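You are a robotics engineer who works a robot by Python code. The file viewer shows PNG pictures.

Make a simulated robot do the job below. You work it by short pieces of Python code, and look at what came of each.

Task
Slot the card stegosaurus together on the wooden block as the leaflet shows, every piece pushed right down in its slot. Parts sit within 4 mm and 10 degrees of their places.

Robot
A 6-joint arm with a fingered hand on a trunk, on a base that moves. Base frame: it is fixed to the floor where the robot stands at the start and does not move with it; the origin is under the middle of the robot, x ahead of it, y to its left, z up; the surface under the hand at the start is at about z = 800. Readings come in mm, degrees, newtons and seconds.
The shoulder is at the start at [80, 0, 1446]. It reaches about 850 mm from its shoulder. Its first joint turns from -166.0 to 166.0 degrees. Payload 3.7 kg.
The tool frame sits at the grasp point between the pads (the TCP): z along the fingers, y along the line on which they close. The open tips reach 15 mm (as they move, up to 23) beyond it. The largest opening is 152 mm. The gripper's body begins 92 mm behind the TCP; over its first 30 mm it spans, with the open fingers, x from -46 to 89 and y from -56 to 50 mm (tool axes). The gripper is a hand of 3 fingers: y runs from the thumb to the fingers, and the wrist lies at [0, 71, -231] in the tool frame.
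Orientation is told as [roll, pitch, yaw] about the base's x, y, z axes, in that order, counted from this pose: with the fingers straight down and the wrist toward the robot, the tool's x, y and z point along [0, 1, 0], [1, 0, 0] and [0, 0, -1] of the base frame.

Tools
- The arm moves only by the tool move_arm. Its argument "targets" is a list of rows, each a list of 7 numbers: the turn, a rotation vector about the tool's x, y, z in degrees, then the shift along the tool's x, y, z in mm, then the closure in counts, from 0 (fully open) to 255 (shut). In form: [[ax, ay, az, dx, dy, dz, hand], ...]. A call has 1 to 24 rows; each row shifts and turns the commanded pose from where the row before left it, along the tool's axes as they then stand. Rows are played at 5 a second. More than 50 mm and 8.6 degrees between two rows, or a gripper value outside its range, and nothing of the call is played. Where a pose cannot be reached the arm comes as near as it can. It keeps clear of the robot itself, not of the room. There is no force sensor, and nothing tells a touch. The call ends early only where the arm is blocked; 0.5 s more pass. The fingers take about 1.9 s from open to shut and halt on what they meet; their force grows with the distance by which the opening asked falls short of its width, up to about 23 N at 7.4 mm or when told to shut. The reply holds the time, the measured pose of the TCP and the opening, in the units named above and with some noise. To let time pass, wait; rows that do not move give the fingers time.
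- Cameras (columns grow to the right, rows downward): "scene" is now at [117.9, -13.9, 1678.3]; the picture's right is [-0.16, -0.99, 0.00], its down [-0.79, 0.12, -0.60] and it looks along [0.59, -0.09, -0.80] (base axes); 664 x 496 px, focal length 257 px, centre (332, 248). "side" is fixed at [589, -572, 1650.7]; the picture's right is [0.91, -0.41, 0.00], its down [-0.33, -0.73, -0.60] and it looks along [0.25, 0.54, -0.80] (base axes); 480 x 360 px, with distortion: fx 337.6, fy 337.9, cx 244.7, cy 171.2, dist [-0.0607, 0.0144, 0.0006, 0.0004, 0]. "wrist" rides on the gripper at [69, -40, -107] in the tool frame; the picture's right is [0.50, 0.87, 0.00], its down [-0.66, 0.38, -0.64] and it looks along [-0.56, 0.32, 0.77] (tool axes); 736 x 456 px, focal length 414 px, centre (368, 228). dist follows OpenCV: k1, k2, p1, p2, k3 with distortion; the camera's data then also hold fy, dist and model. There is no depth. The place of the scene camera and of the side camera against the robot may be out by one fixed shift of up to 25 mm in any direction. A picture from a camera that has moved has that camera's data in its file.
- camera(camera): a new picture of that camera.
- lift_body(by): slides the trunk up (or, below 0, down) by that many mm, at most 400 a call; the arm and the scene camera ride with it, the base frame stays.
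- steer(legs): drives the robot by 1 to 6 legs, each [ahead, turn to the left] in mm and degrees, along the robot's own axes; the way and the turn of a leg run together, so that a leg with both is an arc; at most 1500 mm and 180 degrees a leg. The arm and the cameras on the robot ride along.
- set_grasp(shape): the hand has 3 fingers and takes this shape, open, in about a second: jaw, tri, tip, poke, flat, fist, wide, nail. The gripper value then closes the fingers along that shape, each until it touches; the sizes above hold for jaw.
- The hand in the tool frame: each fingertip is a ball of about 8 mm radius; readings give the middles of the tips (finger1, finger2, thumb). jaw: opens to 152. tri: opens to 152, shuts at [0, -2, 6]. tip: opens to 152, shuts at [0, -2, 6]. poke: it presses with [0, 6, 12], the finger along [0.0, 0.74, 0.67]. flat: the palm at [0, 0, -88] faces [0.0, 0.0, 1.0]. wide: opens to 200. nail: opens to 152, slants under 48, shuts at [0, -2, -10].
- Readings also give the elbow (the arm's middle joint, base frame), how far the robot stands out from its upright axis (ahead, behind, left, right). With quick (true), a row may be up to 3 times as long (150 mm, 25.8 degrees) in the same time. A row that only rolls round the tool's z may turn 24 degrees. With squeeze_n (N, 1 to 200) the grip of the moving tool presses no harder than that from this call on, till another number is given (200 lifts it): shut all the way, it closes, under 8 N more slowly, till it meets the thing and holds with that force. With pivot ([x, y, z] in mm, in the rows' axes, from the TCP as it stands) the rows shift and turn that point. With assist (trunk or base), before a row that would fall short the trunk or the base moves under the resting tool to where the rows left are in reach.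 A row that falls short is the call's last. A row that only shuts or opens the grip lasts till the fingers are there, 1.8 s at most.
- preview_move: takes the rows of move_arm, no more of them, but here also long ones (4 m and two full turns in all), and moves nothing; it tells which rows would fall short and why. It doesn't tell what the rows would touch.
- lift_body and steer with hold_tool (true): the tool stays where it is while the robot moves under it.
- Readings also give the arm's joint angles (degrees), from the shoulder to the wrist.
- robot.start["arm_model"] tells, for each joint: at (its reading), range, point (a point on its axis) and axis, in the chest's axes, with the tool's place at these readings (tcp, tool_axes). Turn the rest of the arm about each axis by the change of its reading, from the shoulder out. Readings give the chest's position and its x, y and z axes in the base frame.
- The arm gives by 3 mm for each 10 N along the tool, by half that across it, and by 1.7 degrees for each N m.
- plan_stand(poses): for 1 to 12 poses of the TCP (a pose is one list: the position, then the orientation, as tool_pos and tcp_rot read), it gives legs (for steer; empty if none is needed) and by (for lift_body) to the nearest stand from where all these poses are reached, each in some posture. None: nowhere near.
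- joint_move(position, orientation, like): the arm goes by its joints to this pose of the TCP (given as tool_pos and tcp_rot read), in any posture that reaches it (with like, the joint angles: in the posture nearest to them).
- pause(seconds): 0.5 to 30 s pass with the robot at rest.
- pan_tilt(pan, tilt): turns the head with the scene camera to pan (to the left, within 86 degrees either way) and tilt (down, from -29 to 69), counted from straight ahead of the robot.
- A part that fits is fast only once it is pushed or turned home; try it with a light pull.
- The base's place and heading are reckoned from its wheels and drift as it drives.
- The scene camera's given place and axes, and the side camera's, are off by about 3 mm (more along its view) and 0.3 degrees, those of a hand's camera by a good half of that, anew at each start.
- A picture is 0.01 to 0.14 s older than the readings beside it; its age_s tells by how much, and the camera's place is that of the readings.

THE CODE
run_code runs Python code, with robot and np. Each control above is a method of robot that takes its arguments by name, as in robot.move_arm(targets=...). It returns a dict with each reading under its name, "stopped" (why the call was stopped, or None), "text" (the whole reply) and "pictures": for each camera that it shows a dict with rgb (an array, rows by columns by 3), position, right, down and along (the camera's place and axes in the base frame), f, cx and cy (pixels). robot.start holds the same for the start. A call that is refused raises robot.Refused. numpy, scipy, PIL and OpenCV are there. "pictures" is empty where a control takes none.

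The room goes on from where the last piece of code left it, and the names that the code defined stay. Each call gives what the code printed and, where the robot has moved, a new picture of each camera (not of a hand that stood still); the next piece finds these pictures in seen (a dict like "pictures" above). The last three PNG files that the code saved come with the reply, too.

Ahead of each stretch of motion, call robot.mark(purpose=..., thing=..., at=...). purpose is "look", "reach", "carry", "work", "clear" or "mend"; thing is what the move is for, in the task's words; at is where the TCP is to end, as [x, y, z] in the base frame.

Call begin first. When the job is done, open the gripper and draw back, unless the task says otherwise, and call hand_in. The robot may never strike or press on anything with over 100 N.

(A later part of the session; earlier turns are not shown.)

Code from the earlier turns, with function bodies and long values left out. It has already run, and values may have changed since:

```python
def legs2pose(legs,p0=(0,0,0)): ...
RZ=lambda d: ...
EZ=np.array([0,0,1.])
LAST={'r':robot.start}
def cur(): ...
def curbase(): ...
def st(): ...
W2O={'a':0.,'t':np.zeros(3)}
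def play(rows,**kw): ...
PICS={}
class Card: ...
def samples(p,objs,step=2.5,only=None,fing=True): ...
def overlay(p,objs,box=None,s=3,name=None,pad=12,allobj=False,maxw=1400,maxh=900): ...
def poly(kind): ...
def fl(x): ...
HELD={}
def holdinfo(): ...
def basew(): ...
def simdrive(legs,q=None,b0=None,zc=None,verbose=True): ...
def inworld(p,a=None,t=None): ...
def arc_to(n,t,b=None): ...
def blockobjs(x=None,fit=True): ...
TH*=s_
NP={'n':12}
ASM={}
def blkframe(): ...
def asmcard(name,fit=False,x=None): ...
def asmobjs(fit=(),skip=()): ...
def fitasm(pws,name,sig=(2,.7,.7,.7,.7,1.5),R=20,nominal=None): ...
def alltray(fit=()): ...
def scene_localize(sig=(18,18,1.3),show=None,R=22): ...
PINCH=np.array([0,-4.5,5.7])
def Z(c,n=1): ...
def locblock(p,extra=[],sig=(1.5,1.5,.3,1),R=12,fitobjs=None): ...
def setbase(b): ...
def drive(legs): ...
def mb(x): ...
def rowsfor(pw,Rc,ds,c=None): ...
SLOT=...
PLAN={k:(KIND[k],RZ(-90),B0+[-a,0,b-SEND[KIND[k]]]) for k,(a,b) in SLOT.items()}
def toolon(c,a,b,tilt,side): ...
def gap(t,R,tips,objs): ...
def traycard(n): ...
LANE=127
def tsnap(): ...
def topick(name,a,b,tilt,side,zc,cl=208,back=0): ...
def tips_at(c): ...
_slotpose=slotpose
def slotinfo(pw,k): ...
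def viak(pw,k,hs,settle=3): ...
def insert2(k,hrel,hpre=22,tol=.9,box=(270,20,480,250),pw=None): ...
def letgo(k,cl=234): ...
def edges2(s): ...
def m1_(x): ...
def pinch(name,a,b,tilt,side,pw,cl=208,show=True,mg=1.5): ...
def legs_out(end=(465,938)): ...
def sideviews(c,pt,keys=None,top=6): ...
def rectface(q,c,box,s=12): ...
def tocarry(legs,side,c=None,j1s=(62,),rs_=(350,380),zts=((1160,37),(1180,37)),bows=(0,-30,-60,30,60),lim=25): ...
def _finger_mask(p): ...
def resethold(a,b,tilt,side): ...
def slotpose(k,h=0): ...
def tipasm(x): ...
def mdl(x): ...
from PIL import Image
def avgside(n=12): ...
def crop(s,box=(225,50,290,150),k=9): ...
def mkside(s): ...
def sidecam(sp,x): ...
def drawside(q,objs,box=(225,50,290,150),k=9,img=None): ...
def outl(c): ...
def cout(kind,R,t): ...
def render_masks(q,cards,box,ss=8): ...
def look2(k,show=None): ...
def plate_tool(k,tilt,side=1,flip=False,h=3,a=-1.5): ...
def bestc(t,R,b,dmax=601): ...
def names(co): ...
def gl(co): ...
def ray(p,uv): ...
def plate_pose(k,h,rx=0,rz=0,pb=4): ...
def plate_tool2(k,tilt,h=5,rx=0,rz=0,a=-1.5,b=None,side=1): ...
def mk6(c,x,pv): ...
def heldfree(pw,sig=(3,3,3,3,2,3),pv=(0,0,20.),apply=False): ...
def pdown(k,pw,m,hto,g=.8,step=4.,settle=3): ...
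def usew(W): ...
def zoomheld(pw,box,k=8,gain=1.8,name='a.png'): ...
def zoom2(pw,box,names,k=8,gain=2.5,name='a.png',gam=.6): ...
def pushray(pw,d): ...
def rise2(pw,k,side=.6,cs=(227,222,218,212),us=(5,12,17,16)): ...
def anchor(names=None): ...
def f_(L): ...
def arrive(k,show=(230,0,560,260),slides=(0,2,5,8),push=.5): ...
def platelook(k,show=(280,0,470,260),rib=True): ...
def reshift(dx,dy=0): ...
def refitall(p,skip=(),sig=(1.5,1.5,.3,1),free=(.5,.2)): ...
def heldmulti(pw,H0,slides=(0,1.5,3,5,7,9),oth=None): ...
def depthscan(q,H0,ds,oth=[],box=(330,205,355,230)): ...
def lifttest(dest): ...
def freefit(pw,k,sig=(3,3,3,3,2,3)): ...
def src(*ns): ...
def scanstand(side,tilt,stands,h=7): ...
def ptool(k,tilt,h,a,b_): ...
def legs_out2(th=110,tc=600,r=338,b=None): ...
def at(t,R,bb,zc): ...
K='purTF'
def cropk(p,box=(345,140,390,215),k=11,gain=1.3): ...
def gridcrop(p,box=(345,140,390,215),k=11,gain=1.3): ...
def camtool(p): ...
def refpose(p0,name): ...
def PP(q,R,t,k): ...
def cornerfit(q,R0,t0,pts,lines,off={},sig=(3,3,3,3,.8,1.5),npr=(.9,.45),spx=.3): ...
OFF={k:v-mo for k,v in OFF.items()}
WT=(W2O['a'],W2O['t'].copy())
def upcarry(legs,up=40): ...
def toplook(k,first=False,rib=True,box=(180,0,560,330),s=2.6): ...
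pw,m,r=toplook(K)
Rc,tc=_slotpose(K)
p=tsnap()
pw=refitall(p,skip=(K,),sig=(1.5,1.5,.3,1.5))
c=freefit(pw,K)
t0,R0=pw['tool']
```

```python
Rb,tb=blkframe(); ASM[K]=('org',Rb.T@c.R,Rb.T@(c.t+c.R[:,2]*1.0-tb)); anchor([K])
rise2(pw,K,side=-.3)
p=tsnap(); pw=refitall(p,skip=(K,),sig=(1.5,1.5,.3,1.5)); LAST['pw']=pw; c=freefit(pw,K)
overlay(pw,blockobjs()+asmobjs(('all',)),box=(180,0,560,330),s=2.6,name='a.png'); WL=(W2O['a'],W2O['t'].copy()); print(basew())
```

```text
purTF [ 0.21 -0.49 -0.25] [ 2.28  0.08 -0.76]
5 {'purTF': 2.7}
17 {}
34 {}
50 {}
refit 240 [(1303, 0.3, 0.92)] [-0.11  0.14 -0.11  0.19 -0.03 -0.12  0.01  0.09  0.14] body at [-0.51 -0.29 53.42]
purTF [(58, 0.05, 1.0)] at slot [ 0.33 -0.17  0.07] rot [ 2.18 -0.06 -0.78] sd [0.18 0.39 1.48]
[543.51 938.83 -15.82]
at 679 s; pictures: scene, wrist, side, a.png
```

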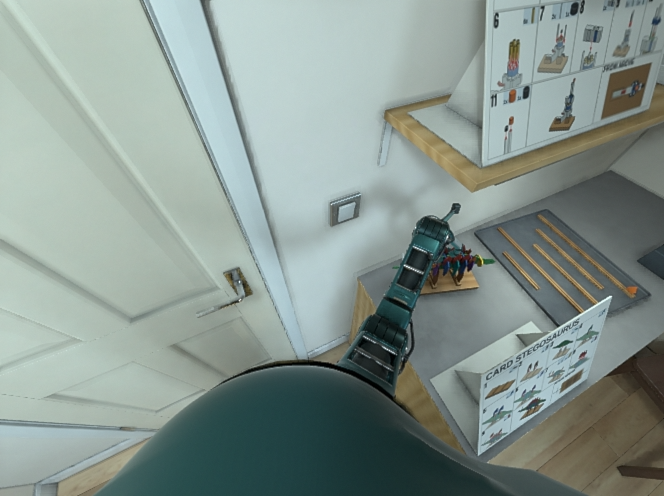

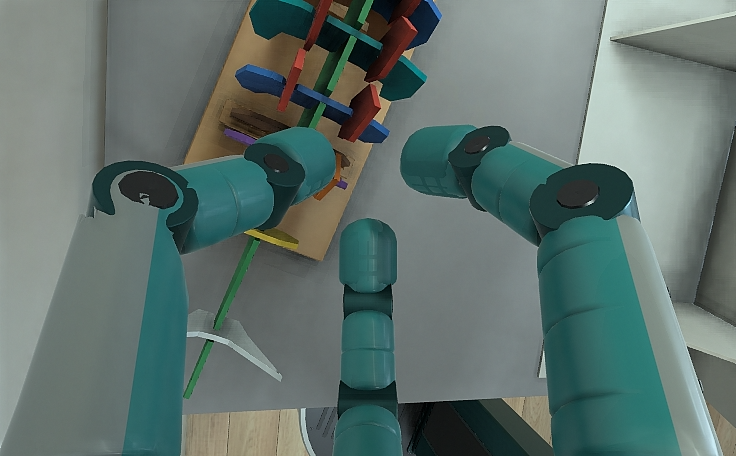

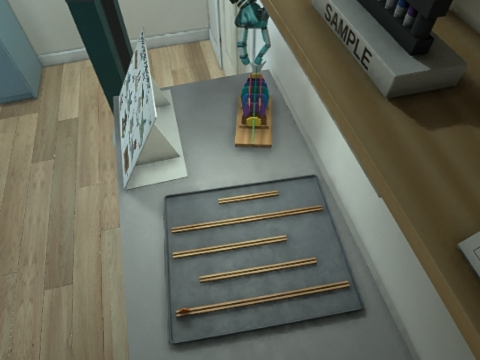

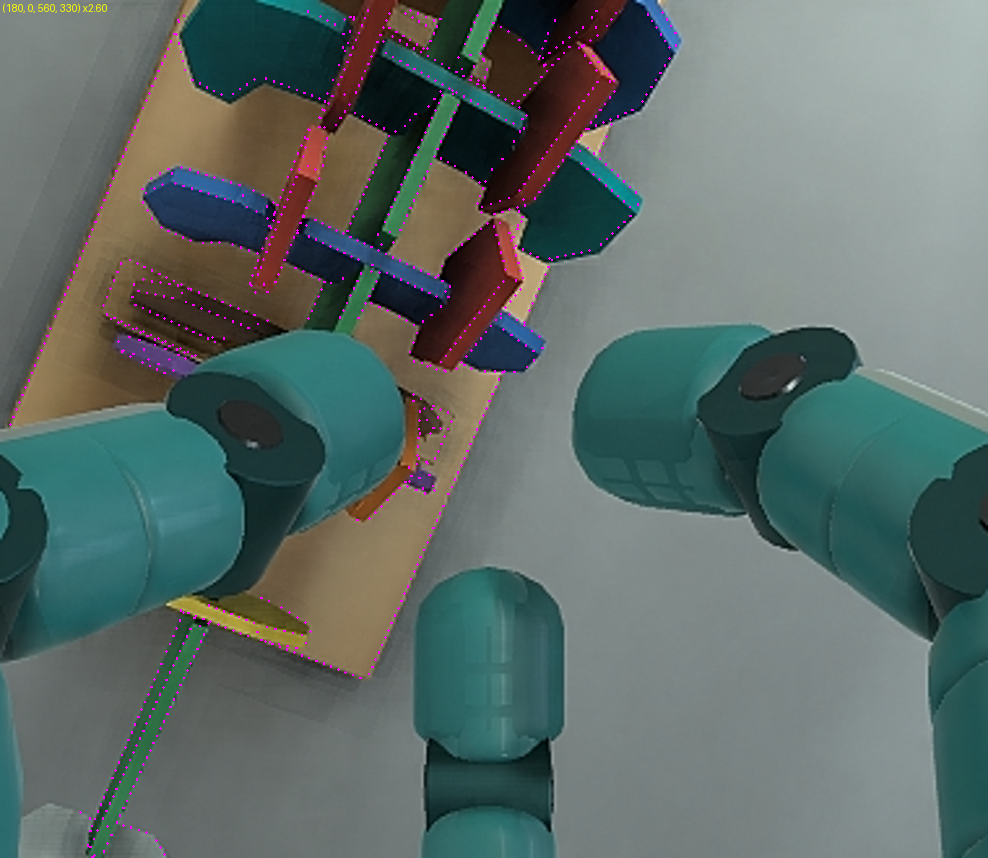

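```python
Rb,tb=blkframe(); ASM[K]=('org',Rb.T@c.R,Rb.T@(c.t-tb))
PICK=('o1',-1.8,28.8,33,-1); K='purTW'
g,R=toolon(traycard('o1'),*PICK[1:]); robot.mark(purpose='reach',thing='orange plate',at=fl(RZ(WT[0])@g+WT[1]))
b=basew(); th=90-b[2]; r_=(b[0]-LANE)/(1-np.cos(np.radians(th))); l1=[-r_*np.radians(th),th]; b1=np.array(legs2pose([l1],b)); legs=[fl(l1),fl(arc_to(122,5,b1))]
print(np.round(legs,1).tolist())
tocarry(legs,-1,c=212,j1s=(56,62),rs_=(350,380),zts=((1160,38),(1160,42)),bows=(0,-20,20))
p=tsnap(); pw=refitall(p,sig=(3,3,.4,2.5)); overlay(pw,blockobjs()+asmobjs(('all',)),box=(0,0,400,200),s=3.4,name='a.png')
b,wv=simdrive(legs); assert min(wv['leaf'],wv['shelf'],wv['wall'])>40 and wv['cab']>315 and wv['chair']>305
ok=drive(legs); scene_localize(show='b.png'); st()
```

```text
[[-604.5, 105.8], [-619.0, -0.9]]
(51, 62, 350, 1160, 42, {'leaf': 86, 'wall': 175, 'shelf': 51, 'handle': 147, 'table': 259, 'cab': 333, 'chair': 339})
to carry {'leaf': 86, 'wall': 87, 'shelf': 51, 'handle': 197, 'table': 251, 'model': 73} bow 0 rows 7
refit 406 [(1368, 0.2, 0.96)] [-2.9  -1.17  0.21  0.46  0.06 -0.27  0.09 -0.02 -0.03] body at [-0.42 -0.32 53.42]
  leg (-604, 105.8) -> [130.8 628.5  89.8] tcp [ 544. 1010. 1162.]
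  leg (-619, -0.9) -> [123.5   9.6  88.9] tcp [ 542.  384. 1162.]
{'leaf': 89, 'wall': 167, 'shelf': 50, 'handle': 141, 'table': 261, 'cab': 329, 'chair': 344}
odometry [130.    12.8   89.36] taken [126.76  11.2   89.11]
coarse [0.87, 0.82] fit [(508, 0.24, 0.89)]
localize [14.38  1.4   1.98] [0.24 0.27 0.04] q 0.89
base [107.76  19.39  87.13]
{'t': 689.5, 'tool_pos': [526.9, 395.5, 1160.3], 'tcp_rot': [41.9, -0.2, -69.4], 'width': 24.6, 'fingertips': [[17.7, 11.3, 6.4], [-17.9, 11.5, 5.4], [-0.5, -20.4, 5.8]], 'joint angles': [61.3, 26.8, 0.0, 121.7, 40.6, -102.7, 100.8], 'robot x, y, heading': [67.8, 73.0, 82.1], 'chest position': [68.2, 70.7, 1416.9]}
at 690 s; pictures: scene, wrist, side, a.png, b.png
```

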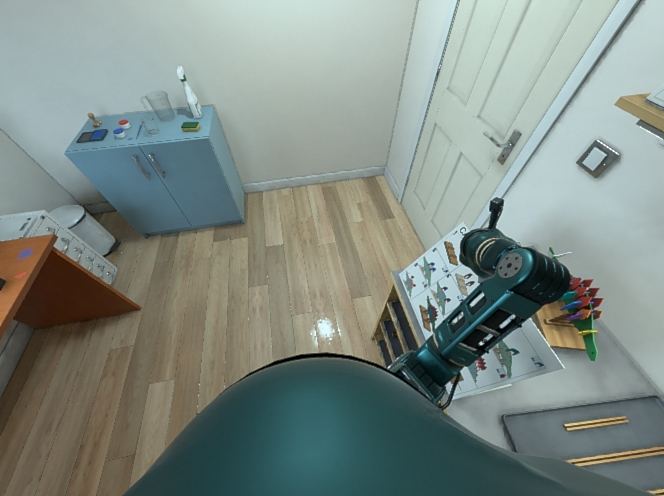

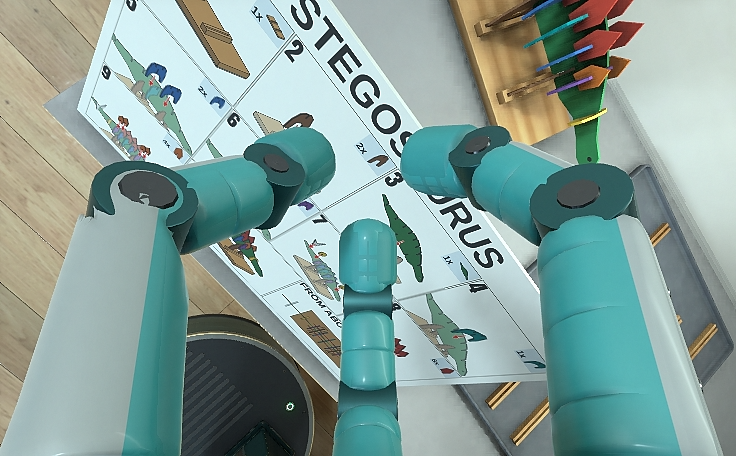

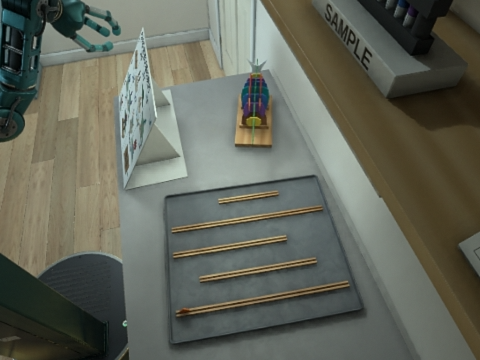

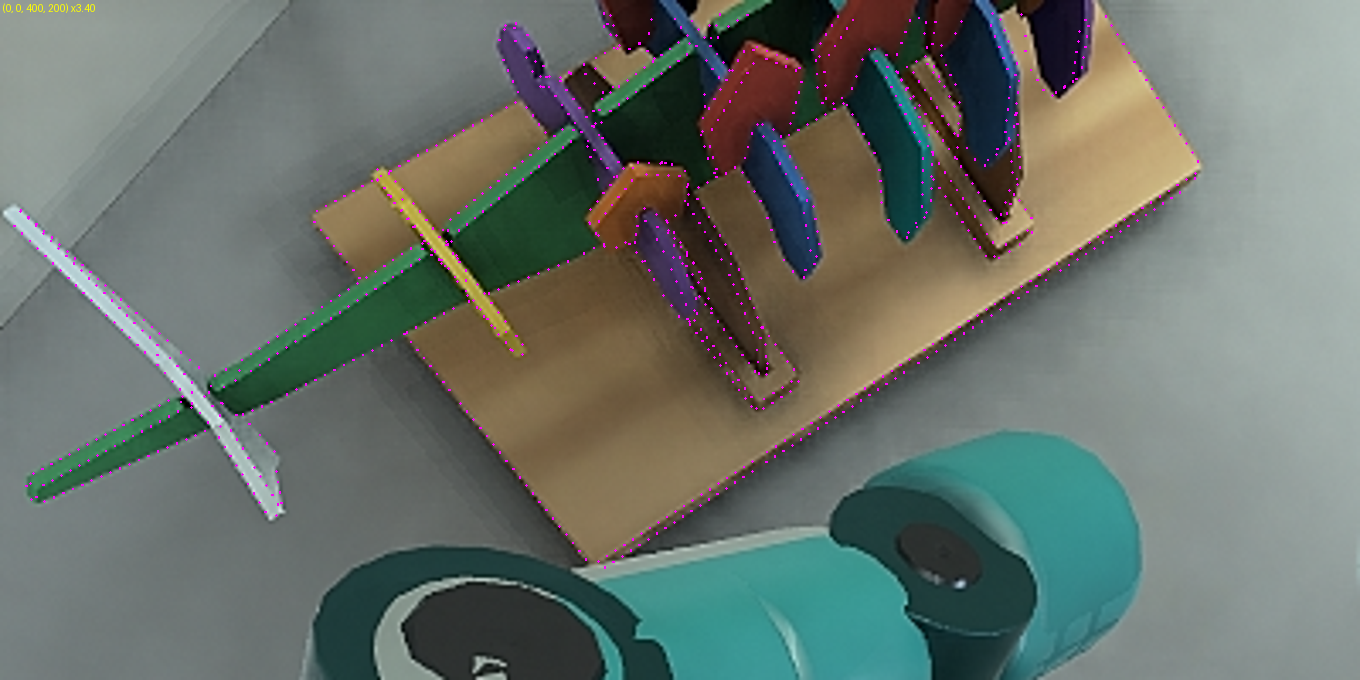

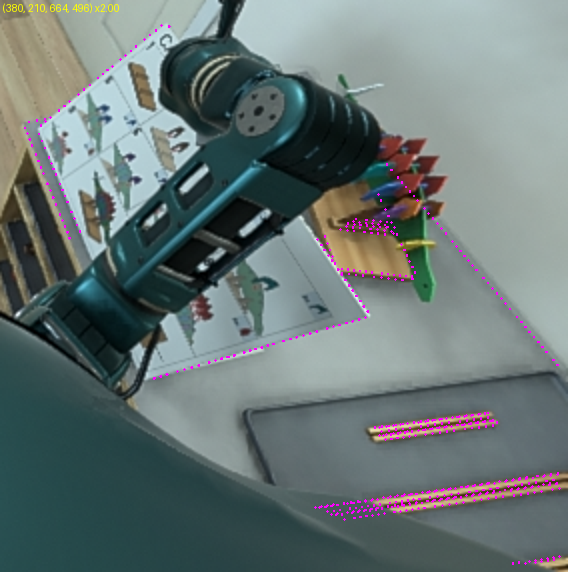

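```python
p=tsnap(); A_=dict(ASM); pw=locblock(p,asmobjs(('all',)),sig=(10,10,1,3),R=28); print(basew())
pw=refitall(p,sig=(1.5,1.5,.3,1.5))
for k in('body','yelH','purH','purHF','purHW','blueH','blueHF','blueHW','teal','tealF','tealW','legH'):
    kind=ASM[k][0]; sg={'leg':(1,.2,.2,.3,.3,.2),'body':(1,.2,.3,1,.4,.2)}.get(kind,(1.5,1.5,3,.7,.7,1.))
    sm=samples(pw,[asmcard(k,True)]+asmobjs(skip=(k,)),step=2.)
    if sm is None or len(sm['uv'])<25: continue
    fitasm([pw],k,sig=sg,R=6)
overlay(pw,blockobjs()+asmobjs(('all',)),box=(440,0,680,180),s=4.8,name='a.png')
b=basew()
for h in(0,10,20,30):
    l=[15*np.radians(b[2]-h),-(b[2]-h)]; bb=legs2pose([l],b); print(np.round(bb),at(*toolon(traycard('o1'),*PICK[1:]),bb,curbase()[1]))
```

```text
block fit [(962, 0.3, 0.91)] shift [ 1.52 -4.76 -0.28 -1.16  0.06 -0.02]
[107.31  20.05  87.41]
refit 306 [(938, 0.29, 0.91)] [ 0.14  0.04 -0.03 -0.04  0.22  0.06 -0.23  0.27  0.58] body at [-0.65  0.12 53.42]
coarse [1.0] fit [(163, 0.14, 0.94)]
body change [ 0.12  0.03 -0.11 -0.14  0.02  0.01] sd [0.16 0.16 0.19 0.21 0.21 0.18] -> at [-0.51  0.1  53.43] rot [-0.46 -0.06 -0.5 ] off [-0.21 -0.1   0.33]
coarse [0.99] fit [(34, 0.17, 1.0)]
yelH change [ 0.15  0.02  0.09  0.01 -0.24  0.17] sd [0.62 1.41 0.63 0.64 0.32 0.81] -> at [-103.9    -0.12   66.96] rot [0.49 0.72 3.01] off [-0.35 -0.32 -0.14]
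coarse [0.98] fit [(54, 0.18, 0.95)]
purH change [ 0.71  1.71  2.48  0.29 -0.06  0.67] sd [0.36 0.73 0.55 0.64 0.37 0.74] -> at [-60.18  -1.91  66.96] rot [-0.   -0.92  2.74] off [-0.53 -2.11  0.16]
coarse [0.96] fit [(49, 0.2, 0.94)]
purHF change [ 1.04 -0.4  -0.16 -1.13  0.04  0.29] sd [1.09 0.63 2.31 0.24 0.61 0.65] -> at [-60.45  15.25  97.98] rot [-0.6  -0.93 -0.33] off [-0.8  -0.95  0.28]
coarse [0.99] fit [(37, 0.25, 0.95)]
purHW change [-0.53  0.8   0.21  0.82  0.19 -0.76] sd [1.27 0.79 2.52 0.36 0.64 0.66] -> at [-59.64 -16.51  98.17] rot [-0.88  0.47  2.5 ] off [ 0.01 -0.71  0.47]
coarse [0.99] fit [(73, 0.21, 1.0)]
blueH change [-0.47  0.08 -0.12 -0.03 -0.45  0.05] sd [0.29 0.78 0.62 0.68 0.42 0.9 ] -> at [-30.18  -0.92  68.65] rot [ 0.13 -0.33  1.39] off [-0.33 -1.12  0.65]
coarse [0.98] fit [(81, 0.21, 0.98)]
blueHF change [ 1.04  0.65 -1.61  0.3   0.45 -0.62] sd [0.75 0.34 1.88 0.16 0.59 0.57] -> at [-30.72  15.81 107.45] rot [0.86 0.05 1.56] off [-0.87 -0.39 -0.35]
coarse [1.0] fit [(60, 0.4, 1.0)]
blueHW change [ 0.48  0.09 -0.22  0.04 -0.09  0.18] sd [1.2  0.55 2.38 0.3  0.64 0.69] -> at [-29.91 -17.1  108.07] rot [ 0.09 -0.06  1.05] off [-0.06 -1.3   0.27]
coarse [0.98] fit [(81, 0.2, 0.92)]
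teal change [-0.01  0.14 -0.09 -0.06  0.23  0.  ] sd [0.24 0.71 0.52 0.67 0.41 0.9 ] -> at [-0.09 -1.53 65.58] rot [ 0.02 -0.39  1.56] off [ 0.21 -1.73 -0.02]
coarse [0.99] fit [(47, 0.1, 0.96)]
tealF change [ 0.32 -0.46 -0.17 -0.15  0.02  0.02] sd [1.04 0.59 2.01 0.19 0.6  0.57] -> at [ -0.52  15.19 111.29] rot [-0.   -0.42  2.81] off [-0.22 -1.01 -0.51]
coarse [0.85] fit [(61, 0.28, 0.98)]
legH change [ 0.48 -0.    0.21  0.   -0.47 -0.  ] sd [0.21 0.2  0.18 0.3  0.24 0.2 ] -> at [-45.48  -0.18   0.86] rot [ 0.3  -0.03  0.05] off [-0.22 -0.18 -0.14]
[122.  34.   0.] d568 m21 table67 sh443
[120.  34.  10.] d578 m22 table67 sh443
[117.  33.  20.] d589 m24 table67 sh443
[115.  32.  30.] d599 m27 table67 sh443
at 690 s; pictures: a.png
```

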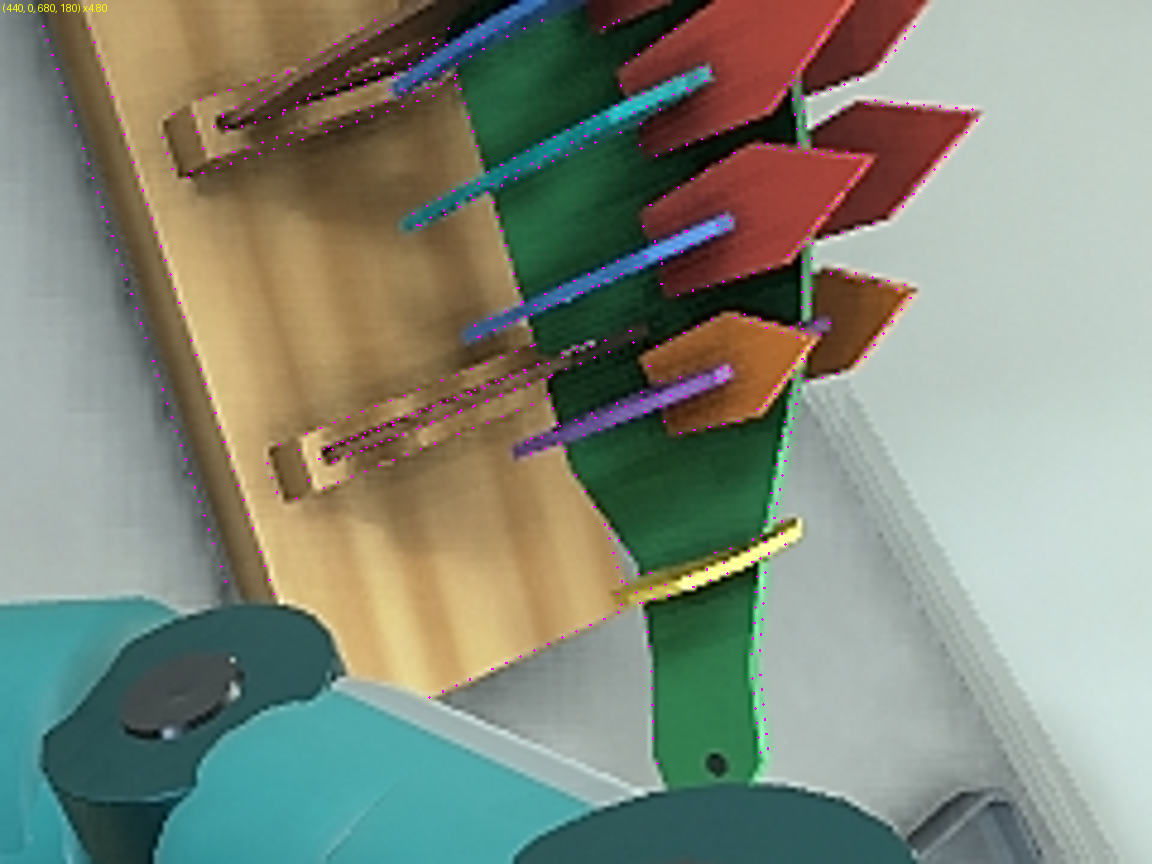

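```python
anchor([k for k in ASM if k in PLAN and k in SLOT]); anchor([k for k in ASM if k in PLAN and k not in SLOT])
b=basew(); legs=[[15*np.radians(b[2]-10),-(b[2]-10)]]; bb,wv=simdrive(legs); assert min(wv['leaf'],wv['shelf'],wv['wall'])>40
drive(legs); scene_localize(sig=(8,8,1.5)); p=tsnap(); q=inworld(p); overlay(q,alltray(('all','rails')),s=1.5,name='a.png',box=(0,0,736,456))
print(at(*toolon(traycard('o1'),*PICK[1:]),basew(),curbase()[1]))
```

```text
teal [ 0.75  0.34 -0.15] [ 0.07 -0.85  2.06]
blueT [-0.05  0.57  0.35] [ 0.5  -0.83  2.64]
blueH [ 0.53 -0.28  0.5 ] [ 0.18 -0.78  1.89]
purH [ 1.53 -0.37 -0.03] [ 0.05 -1.38  3.24]
purT [-0.24  0.35  0.79] [ 0.16  0.05 -0.37]
yelH [ 1.1  -0.31 -0.37] [0.53 0.26 3.51]
spk [-0.58 -0.09  1.01] [0.02 0.19 1.3 ]
yelT [-0.45 -0.1   0.91] [-0.9   1.    0.68]
blueTF [ 0.34 -0.03 -0.87] [0.13 0.   1.  ]
blueTW [ 0.4   0.02 -0.01] [ 0.3  -1.85  1.42]
tealF [-0.06  0.04 -0.38] [ 0.39 -0.41  1.24]
tealW [-0.29 -0.01  0.78] [ 0.21 -1.26  2.32]
blueHF [-0.02  0.21 -0.92] [1.19 0.16 0.17]
blueHW [-0.03 -0.57 -0.48] [ 0.42  0.06 -0.34]
purHF [ 0.3  -0.48  0.37] [ 0.3  -0.92 -3.08]
purHW [-0.15 -0.2   0.05] [ 0.05  0.46 -0.23]
purTF [ 0.33 -0.17  0.07] [ 2.18 -0.06 -0.78]
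  leg (20, np.float64(-77.4)) -> [119.7  33.6  10. ] tcp [ 568. -305. 1162.]
{'leaf': 68, 'wall': 364, 'shelf': 155, 'handle': 583, 'table': 249, 'cab': 340, 'chair': 348}
odometry [120.45  33.1    8.35] taken [120.1   33.36   9.17]
coarse [0.89] fit [(1079, 0.25, 0.97)]
localize [ 0.91 -2.3  -0.37] [0.14 0.21 0.02] q 0.97
base [119.8   33.51   9.54]
d577 m22 table67 sh443
at 694 s; pictures: scene, wrist, side, a.png
```

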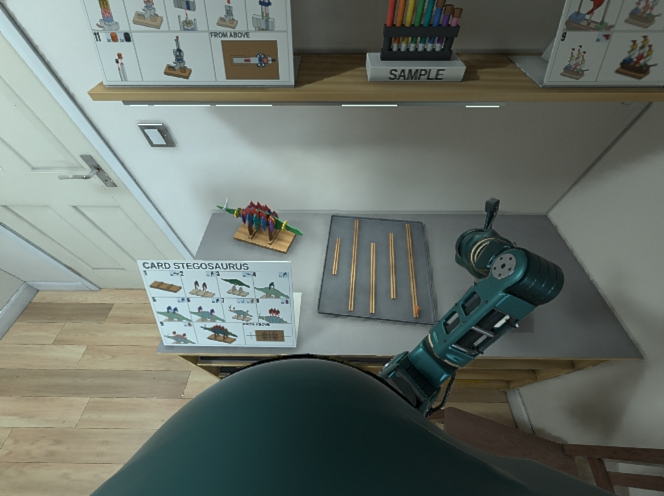

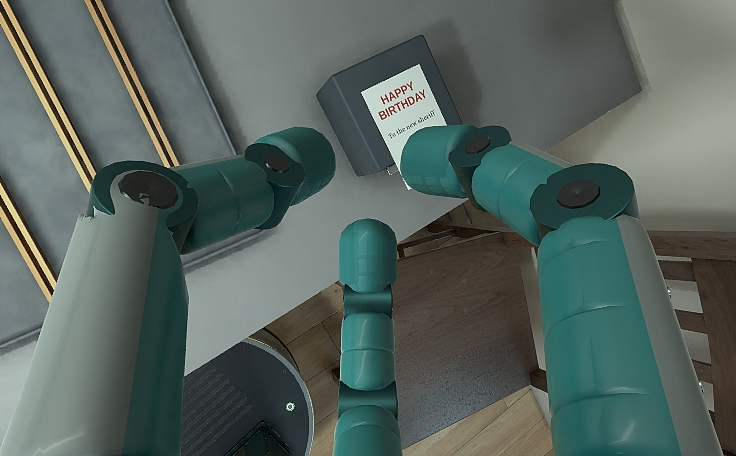

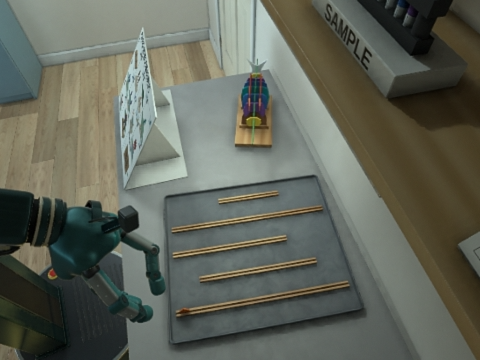

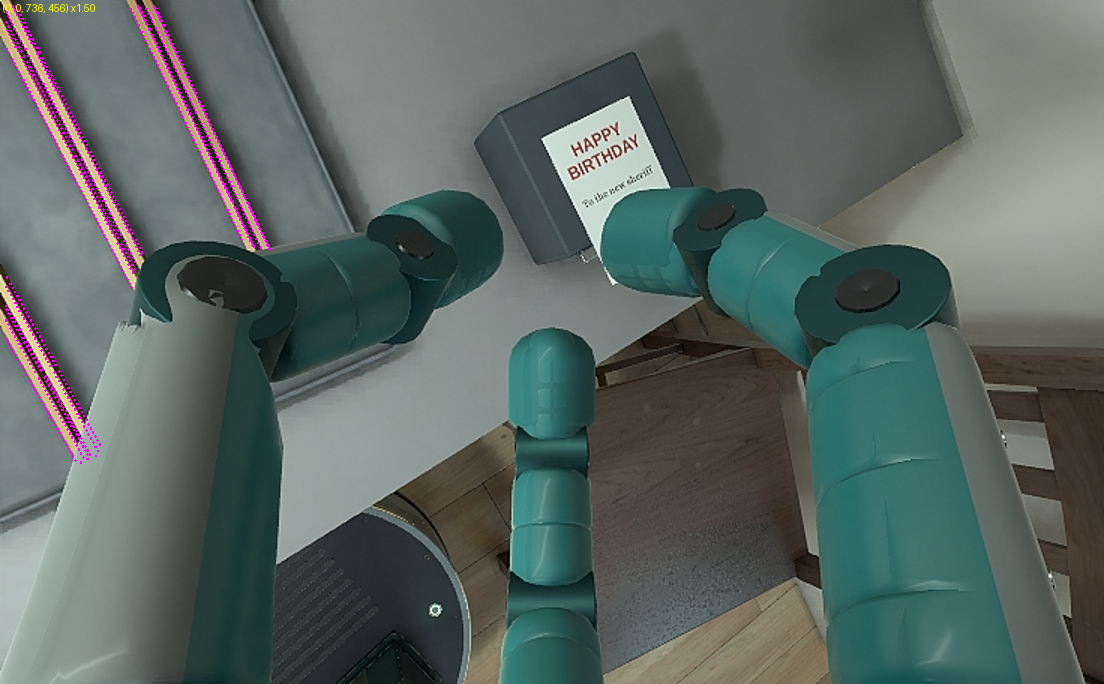

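```python
PICK=('o1',-1.8,28.8,32,-1)
pw=topick(*PICK,curbase()[1],cl=212); st()
overlay(pw,alltray(('all','rails')),s=1.8,name='a.png')
```

```text
reach at pinch 578
approach {'leaf': 317, 'wall': 427, 'shelf': 230, 'handle': 999, 'table': 114, 'model': 454} bow 0 end [  65.   23.    0.   66.   48. -103.   34.] {'leaf': 317, 'wall': 459, 'shelf': 406, 'handle': 1045, 'table': 114}
coarse [0.96] fit [(272, 0.15, 1.0)]
tray shift [ 2.7  -1.1   0.18 -1.37] sd [0.1  0.12 0.04 0.57] base [117.89  35.74   9.36] dz -1.4
hover err [-3.76  1.36  1.05]
{'t': 696.3, 'tool_pos': [499.0, -248.0, 886.0], 'tcp_rot': [32.0, 0.1, -102.1], 'width': 24.6, 'fingertips': [[17.7, 11.3, 6.4], [-17.9, 11.5, 5.4], [-0.5, -20.4, 5.8]], 'joint angles': [65.0, 23.2, 0.0, 66.8, 48.2, -103.1, 34.1], 'robot x, y, heading': [85.8, 84.9, 3.0], 'chest position': [82.5, 83.0, 1417.9]}
at 696 s; pictures: scene, wrist, side, a.png
```

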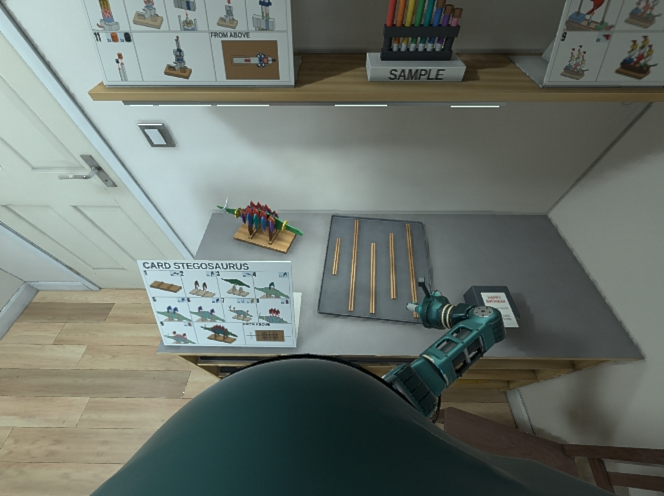

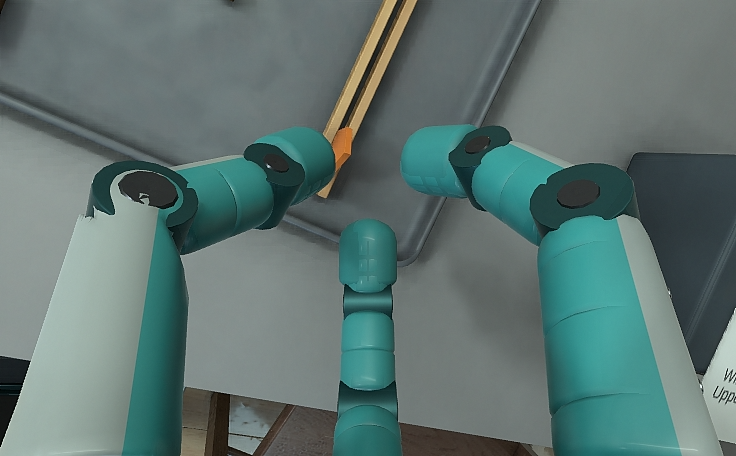

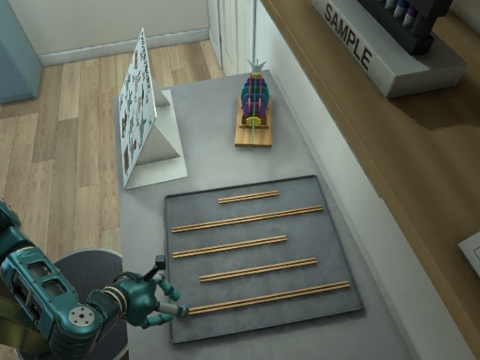

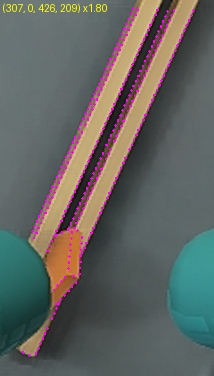

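```python
pw=pinch(*PICK,pw,cl=212,show=False); n0=NP['n']
dest=RZ(WL[0])@ptool('purTW',32,8,-1.8,28.8)[0]; print(PLAN['purTW'][1][0])
Rc,tc=_slotpose('purTW',8); g_,R_=toolon(Card(poly('org'),TH,Rc,tc),*PICK[1:]); dest=RZ(WL[0])@g_+WL[1]
robot.mark(purpose='carry',thing='orange plate',at=fl(dest))
t_,R_=cur(); play([[0,0,0]+fl(R_.T@(EZ*7))+[253]]+Z(253,5)); p=tsnap(); print(LAST['r']['fingertips'])
ps=[PICS['w%d'%i] for i in(n0-1,n0,n0+1)]
for x in ps: print(x['state']['t'],x['state']['width'],x['state']['tool_pos'])
Image.fromarray(np.hstack([gridcrop(x,(335,135,385,215),10) for x in ps[:3]])).save('a.png')
```

```text
nearest rail7 4.9
coarse [0.97] fit [(386, 0.17, 1.0)]
tray shift [ 0.83  0.21 -0.14 -0.36] sd [0.05 0.07 0.03 0.3 ] base [116.4   34.32   9.5 ] dz -1.7
piece [-0.03  0.23  0.5 ] [(129, 0.13, 0.98)]
err [-0.55 -0.64  0.02] [-0.05 -0.24  0.14]
[[6.0, 2.8, 3.8], [-5.8, 2.9, 4.1], [0.5, -10.4, 6.3]]
held fit [(44, 0.08, 0.94)] q 0.94 change [ 0.6  -0.8   0.09 -1.24 -1.72  0.93] | pinch in card [-0.56  1.71 27.84], normal in tool [0.007, -1.0, -0.009], tilt 31.4
[[6.0, 2.8, 3.8], [-5.8, 2.9, 4.1], [0.5, -10.4, 6.3]]
[-1. -0.  0.]
[[6.0, 2.8, 3.8], [-5.0, 2.9, 4.2], [0.5, -10.4, 6.3]]
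697.8 24.6 [508.0, -250.0, 838.9]
700.9 5.0 [507.7, -249.2, 838.4]
702.3 4.8 [509.7, -249.8, 845.2]
at 702 s; pictures: scene, wrist, side, a.png
```

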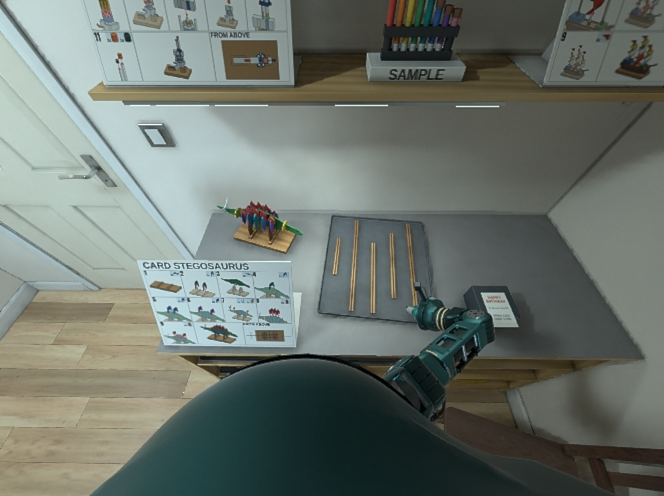

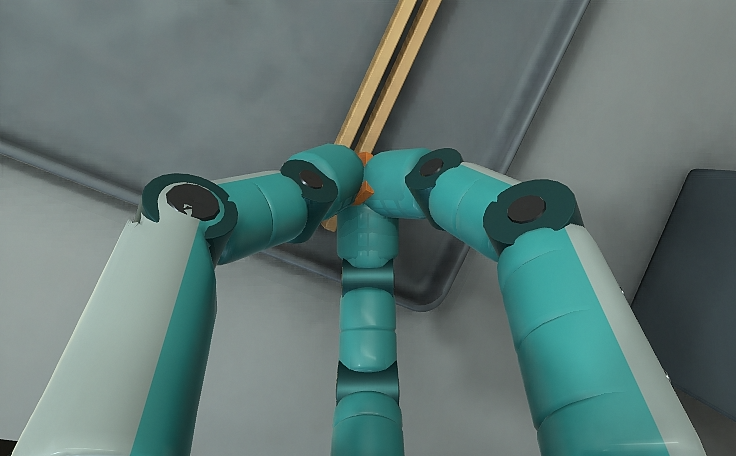

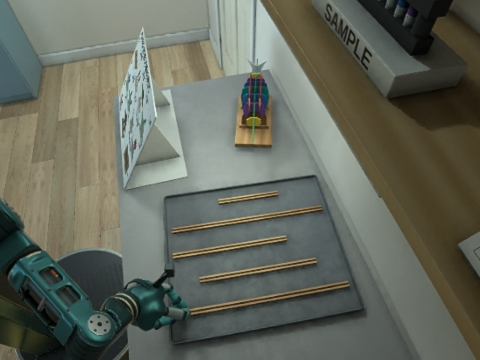

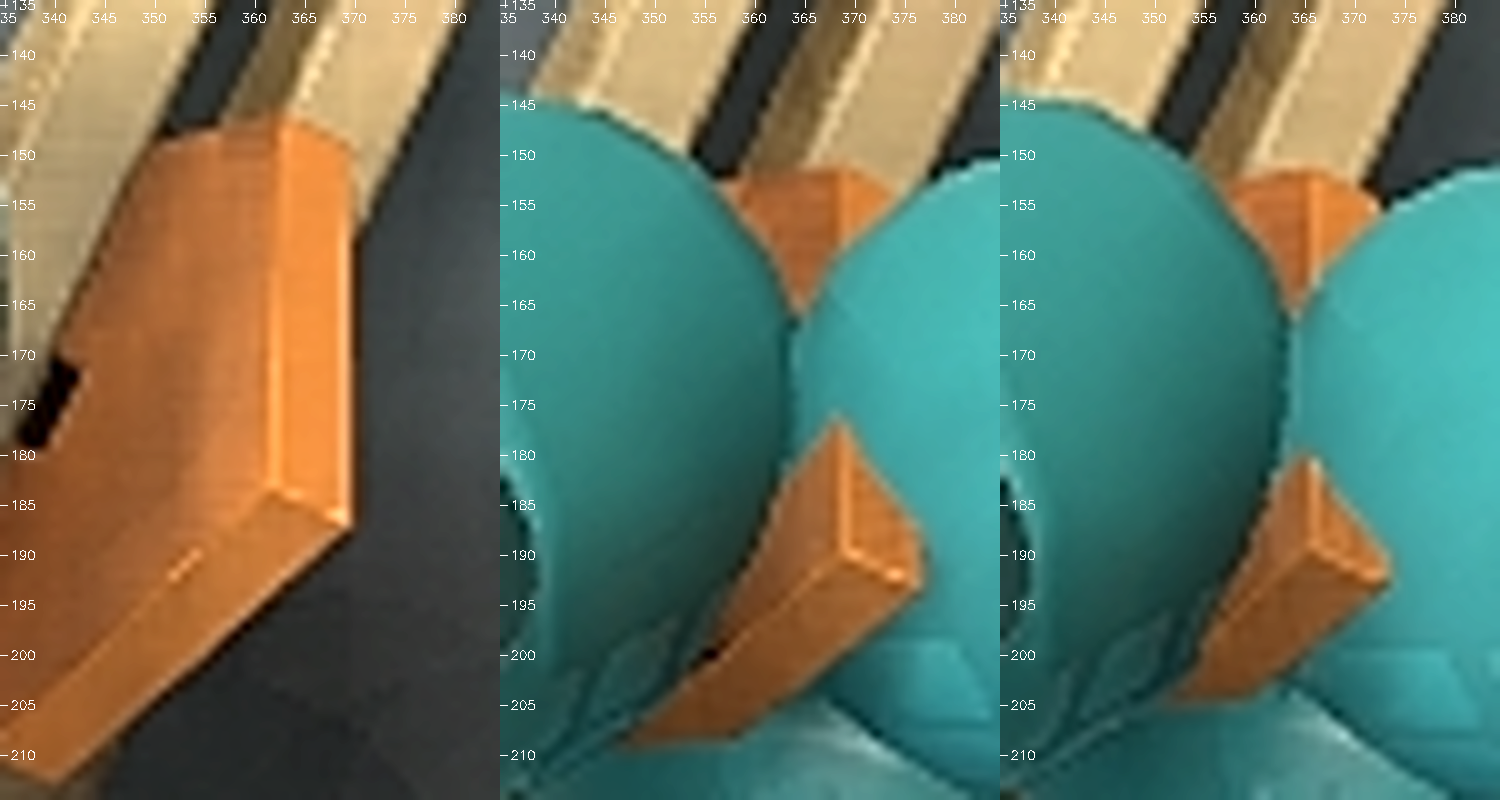

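```python
Rr,tr=refpose(ps[0],'o1'); qt=camtool(ps[0]); print('pre-close pinch',Rr.T@(PINCH-tr))
obs0={'S1':(362.6,146.0),'A1':(361.7,183.1),'A2':(369.4,186.9),'N2':(339.8,212.5),'S2':(369.5,149.5)}
OFF1={k:np.array(v)-PP(qt,Rr,tr,k) for k,v in obs0.items()}; mo=np.mean(list(OFF1.values()),0); OFF1={k:v-mo for k,v in OFF1.items()}; print(mo,OFF1,OFF)
OFF1['N1']=OFF1['N2']; OFF1['B1']=OFF1['S1']
FEAT=({'S1':(365.7,151.3),'A1':(365.9,188.8),'A2':(373.6,192.3)},[(('A1','N1'),(358.5,195.5)),(('A2','N2'),(364.0,200.7)),(('A2','N2'),(359.7,204.5)),(('S1','B1'),(356.8,153.0))])
R1,t1=cornerfit(camtool(ps[2]),Rr,tr+Rr@[-1,-.8,0],*FEAT,OFF1,sig=(3,3,3,3,2,1.5)); HELD.update(R=R1,t=t1); HELD['push']=0; print(holdinfo()); HREF=dict(HELD); PREF=ps[2]
WT=(W2O['a'],W2O['t'].copy()); b=basew(); print(b)
def legs_out3(th=108,tc=600,r=338,over=1.5):
    b=basew(); tu=90-b[2]-over; l0=[0,tu] if b[0]<=LANE else [-(b[0]-LANE)/(1-np.sin(np.radians(b[2])))*np.radians(tu),tu]
    b1=np.array(legs2pose([l0],b)); b1[2]=90; l1=arc_to(LANE,tc,b1); b2=np.array(legs2pose([l1],b1)); return [fl(l0),fl(l1),fl([r*np.radians(th+b2[2]-90),-(th+b2[2]-90)])]
legs=legs_out3(); print(np.round(legs,1).tolist(),np.round(legs2pose(legs,basew())))
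bc,rows,w=upcarry(legs)
```

```text
pre-close pinch [-1.37 -0.41 29.61]
[-0.77 -0.73] {'S1': array([ 0.25, -0.02]), 'A1': array([0.25, 0.19]), 'A2': array([-0.13,  0.1 ]), 'N2': array([-0.42, -0.1 ]), 'S2': array([ 0.04, -0.17])} {'S1': array([0.15, 0.02]), 'A1': array([ 0.46, -0.06]), 'A2': array([-0.  , -0.27]), 'N2': array([-0.56,  0.45]), 'S2': array([-0.03, -0.15]), 'N1': array([-0.56,  0.45]), 'B1': array([0.15, 0.02])}
x [ 0.03  0.31  1.    0.06 -0.7   0.39] sd [0.48 0.34 0.68 0.09 0.3  0.97] slot sd [0.22 0.4  0.97] res [-0.1 -0.5  0.  -0.   0.1  0.4 -0.2  0.  -0.2  0.4  0.4]
pinch in card [-0.41  1.1  29.22], normal in tool [-0.012, -1.0, -0.009], tilt 32.6
[116.5   34.33   9.5 ]
[[0.0, 79.0], [565.8, -2.1], [624.6, -105.9]] [592. 897. -19.]
(50, 62, 350, 1160, 42, {'leaf': 54, 'wall': 150, 'shelf': 50, 'handle': 140, 'table': 248, 'cab': 305, 'chair': 365})
{'leaf': 318, 'wall': 428, 'shelf': 236, 'handle': 999, 'table': 95} 10 [19, 53, 87, 125, 162, 199, 236, 271, 304, 319] [[0.0, 0.0, 20.0], [0.0, -6.0, 54.0], [1.0, -32.0, 84.0], [-1.0, -49.0, 117.0]]
at 702 s; pictures: none, as the robot has not moved
```

```python
legs=legs_out3(over=.8,tc=605); bc,rows,w=upcarry(legs); assert bc[0]>=40 and min(w.values())>=40
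r=play(rows); assert not r.get('stopped')
b,wv=simdrive(legs); assert min(wv['leaf'],wv['shelf'],wv['wall'])>40 and wv['cab']>310 and wv['chair']>298
p1=tsnap(); d_=np.abs(p1['rgb'][150:205,358:374].astype(float)); org=(p1['rgb'][150:205,358:374,0].astype(int)>p1['rgb'][150:205,358:374,1].astype(int)*1.25).sum(); print('orange px',org); assert org>120
ok=drive(legs); st(); scene_localize(); setbase(basew()-[9,12,0])
p2=tsnap(); Image.fromarray(np.hstack([gridcrop(x,(340,135,390,215),10) for x in(PREF,p1,p2)])).save('b.png')
Hb=dict(HELD); HELD.clear(); pw=locblock(p2,asmobjs(('all',)),sig=(12,12,1.5,3),R=30); pw=refitall(p2,sig=(1.5,1.5,.3,1.5),free=(.7,.7)); HELD.update(Hb); print(basew())
overlay(pw,blockobjs()+asmobjs(('all',)),box=(0,0,400,200),s=3.4,name='a.png')
```

```text
(50, 62, 350, 1160, 42, {'leaf': 55, 'wall': 157, 'shelf': 50, 'handle': 143, 'table': 248, 'cab': 316, 'chair': 365})
{'leaf': 318, 'wall': 428, 'shelf': 236, 'handle': 999, 'table': 95} 10 [19, 53, 87, 125, 162, 199, 236, 271, 304, 319] [[0.0, 0.0, 20.0], [0.0, -6.0, 54.0], [1.0, -32.0, 84.0], [-1.0, -49.0, 117.0]]
  leg (0, 79.7) -> [116.6  34.3  89.2] tcp [ 534.  405. 1163.]
  leg (571, -2.1) -> [135.1 604.8  87.1] tcp [ 566.  960. 1163.]
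  leg (625, -105.9) -> [581.6 907.6 -18.8] tcp [ 805.  396. 1163.]
{'leaf': 56, 'wall': 159, 'shelf': 48, 'handle': 146, 'table': 248, 'cab': 316, 'chair': 365}
orange px 300
odometry [545.31 929.71 -19.1 ] taken [563.43 918.67 -18.95]
{'t': 716.5, 'tool_pos': [773.8, 390.2, 1160.2], 'tcp_rot': [42.3, -0.2, -177.7], 'width': 4.8, 'fingertips': [[6.0, 2.8, 3.8], [-5.0, 2.9, 4.2], [0.5, -10.4, 6.3]], 'joint angles': [62.1, 26.1, 0.0, 122.5, 41.0, -102.6, 100.7], 'robot x, y, heading': [609.1, 922.8, -25.6], 'chest position': [610.0, 924.1, 1416.6]}
coarse [0.84] fit [(655, 0.44, 0.84)]
localize [-18.55  -7.54  -0.39] [0.19 0.3  0.02] q 0.84
base [578.83 927.79 -18.56]
block fit [(1601, 0.24, 0.95)] shift [-2.23 -2.27 -0.3   0.92  0.17  0.17]
refit 433 [(1582, 0.2, 0.94)] [ 0.05 -0.05  0.06  0.12  0.09  0.05  0.06 -0.15 -0.5 ] body at [-0.45 -0.19 53.43]
[569.15 916.88 -18.31]
at 717 s; pictures: scene, wrist, side, b.png, a.png
```

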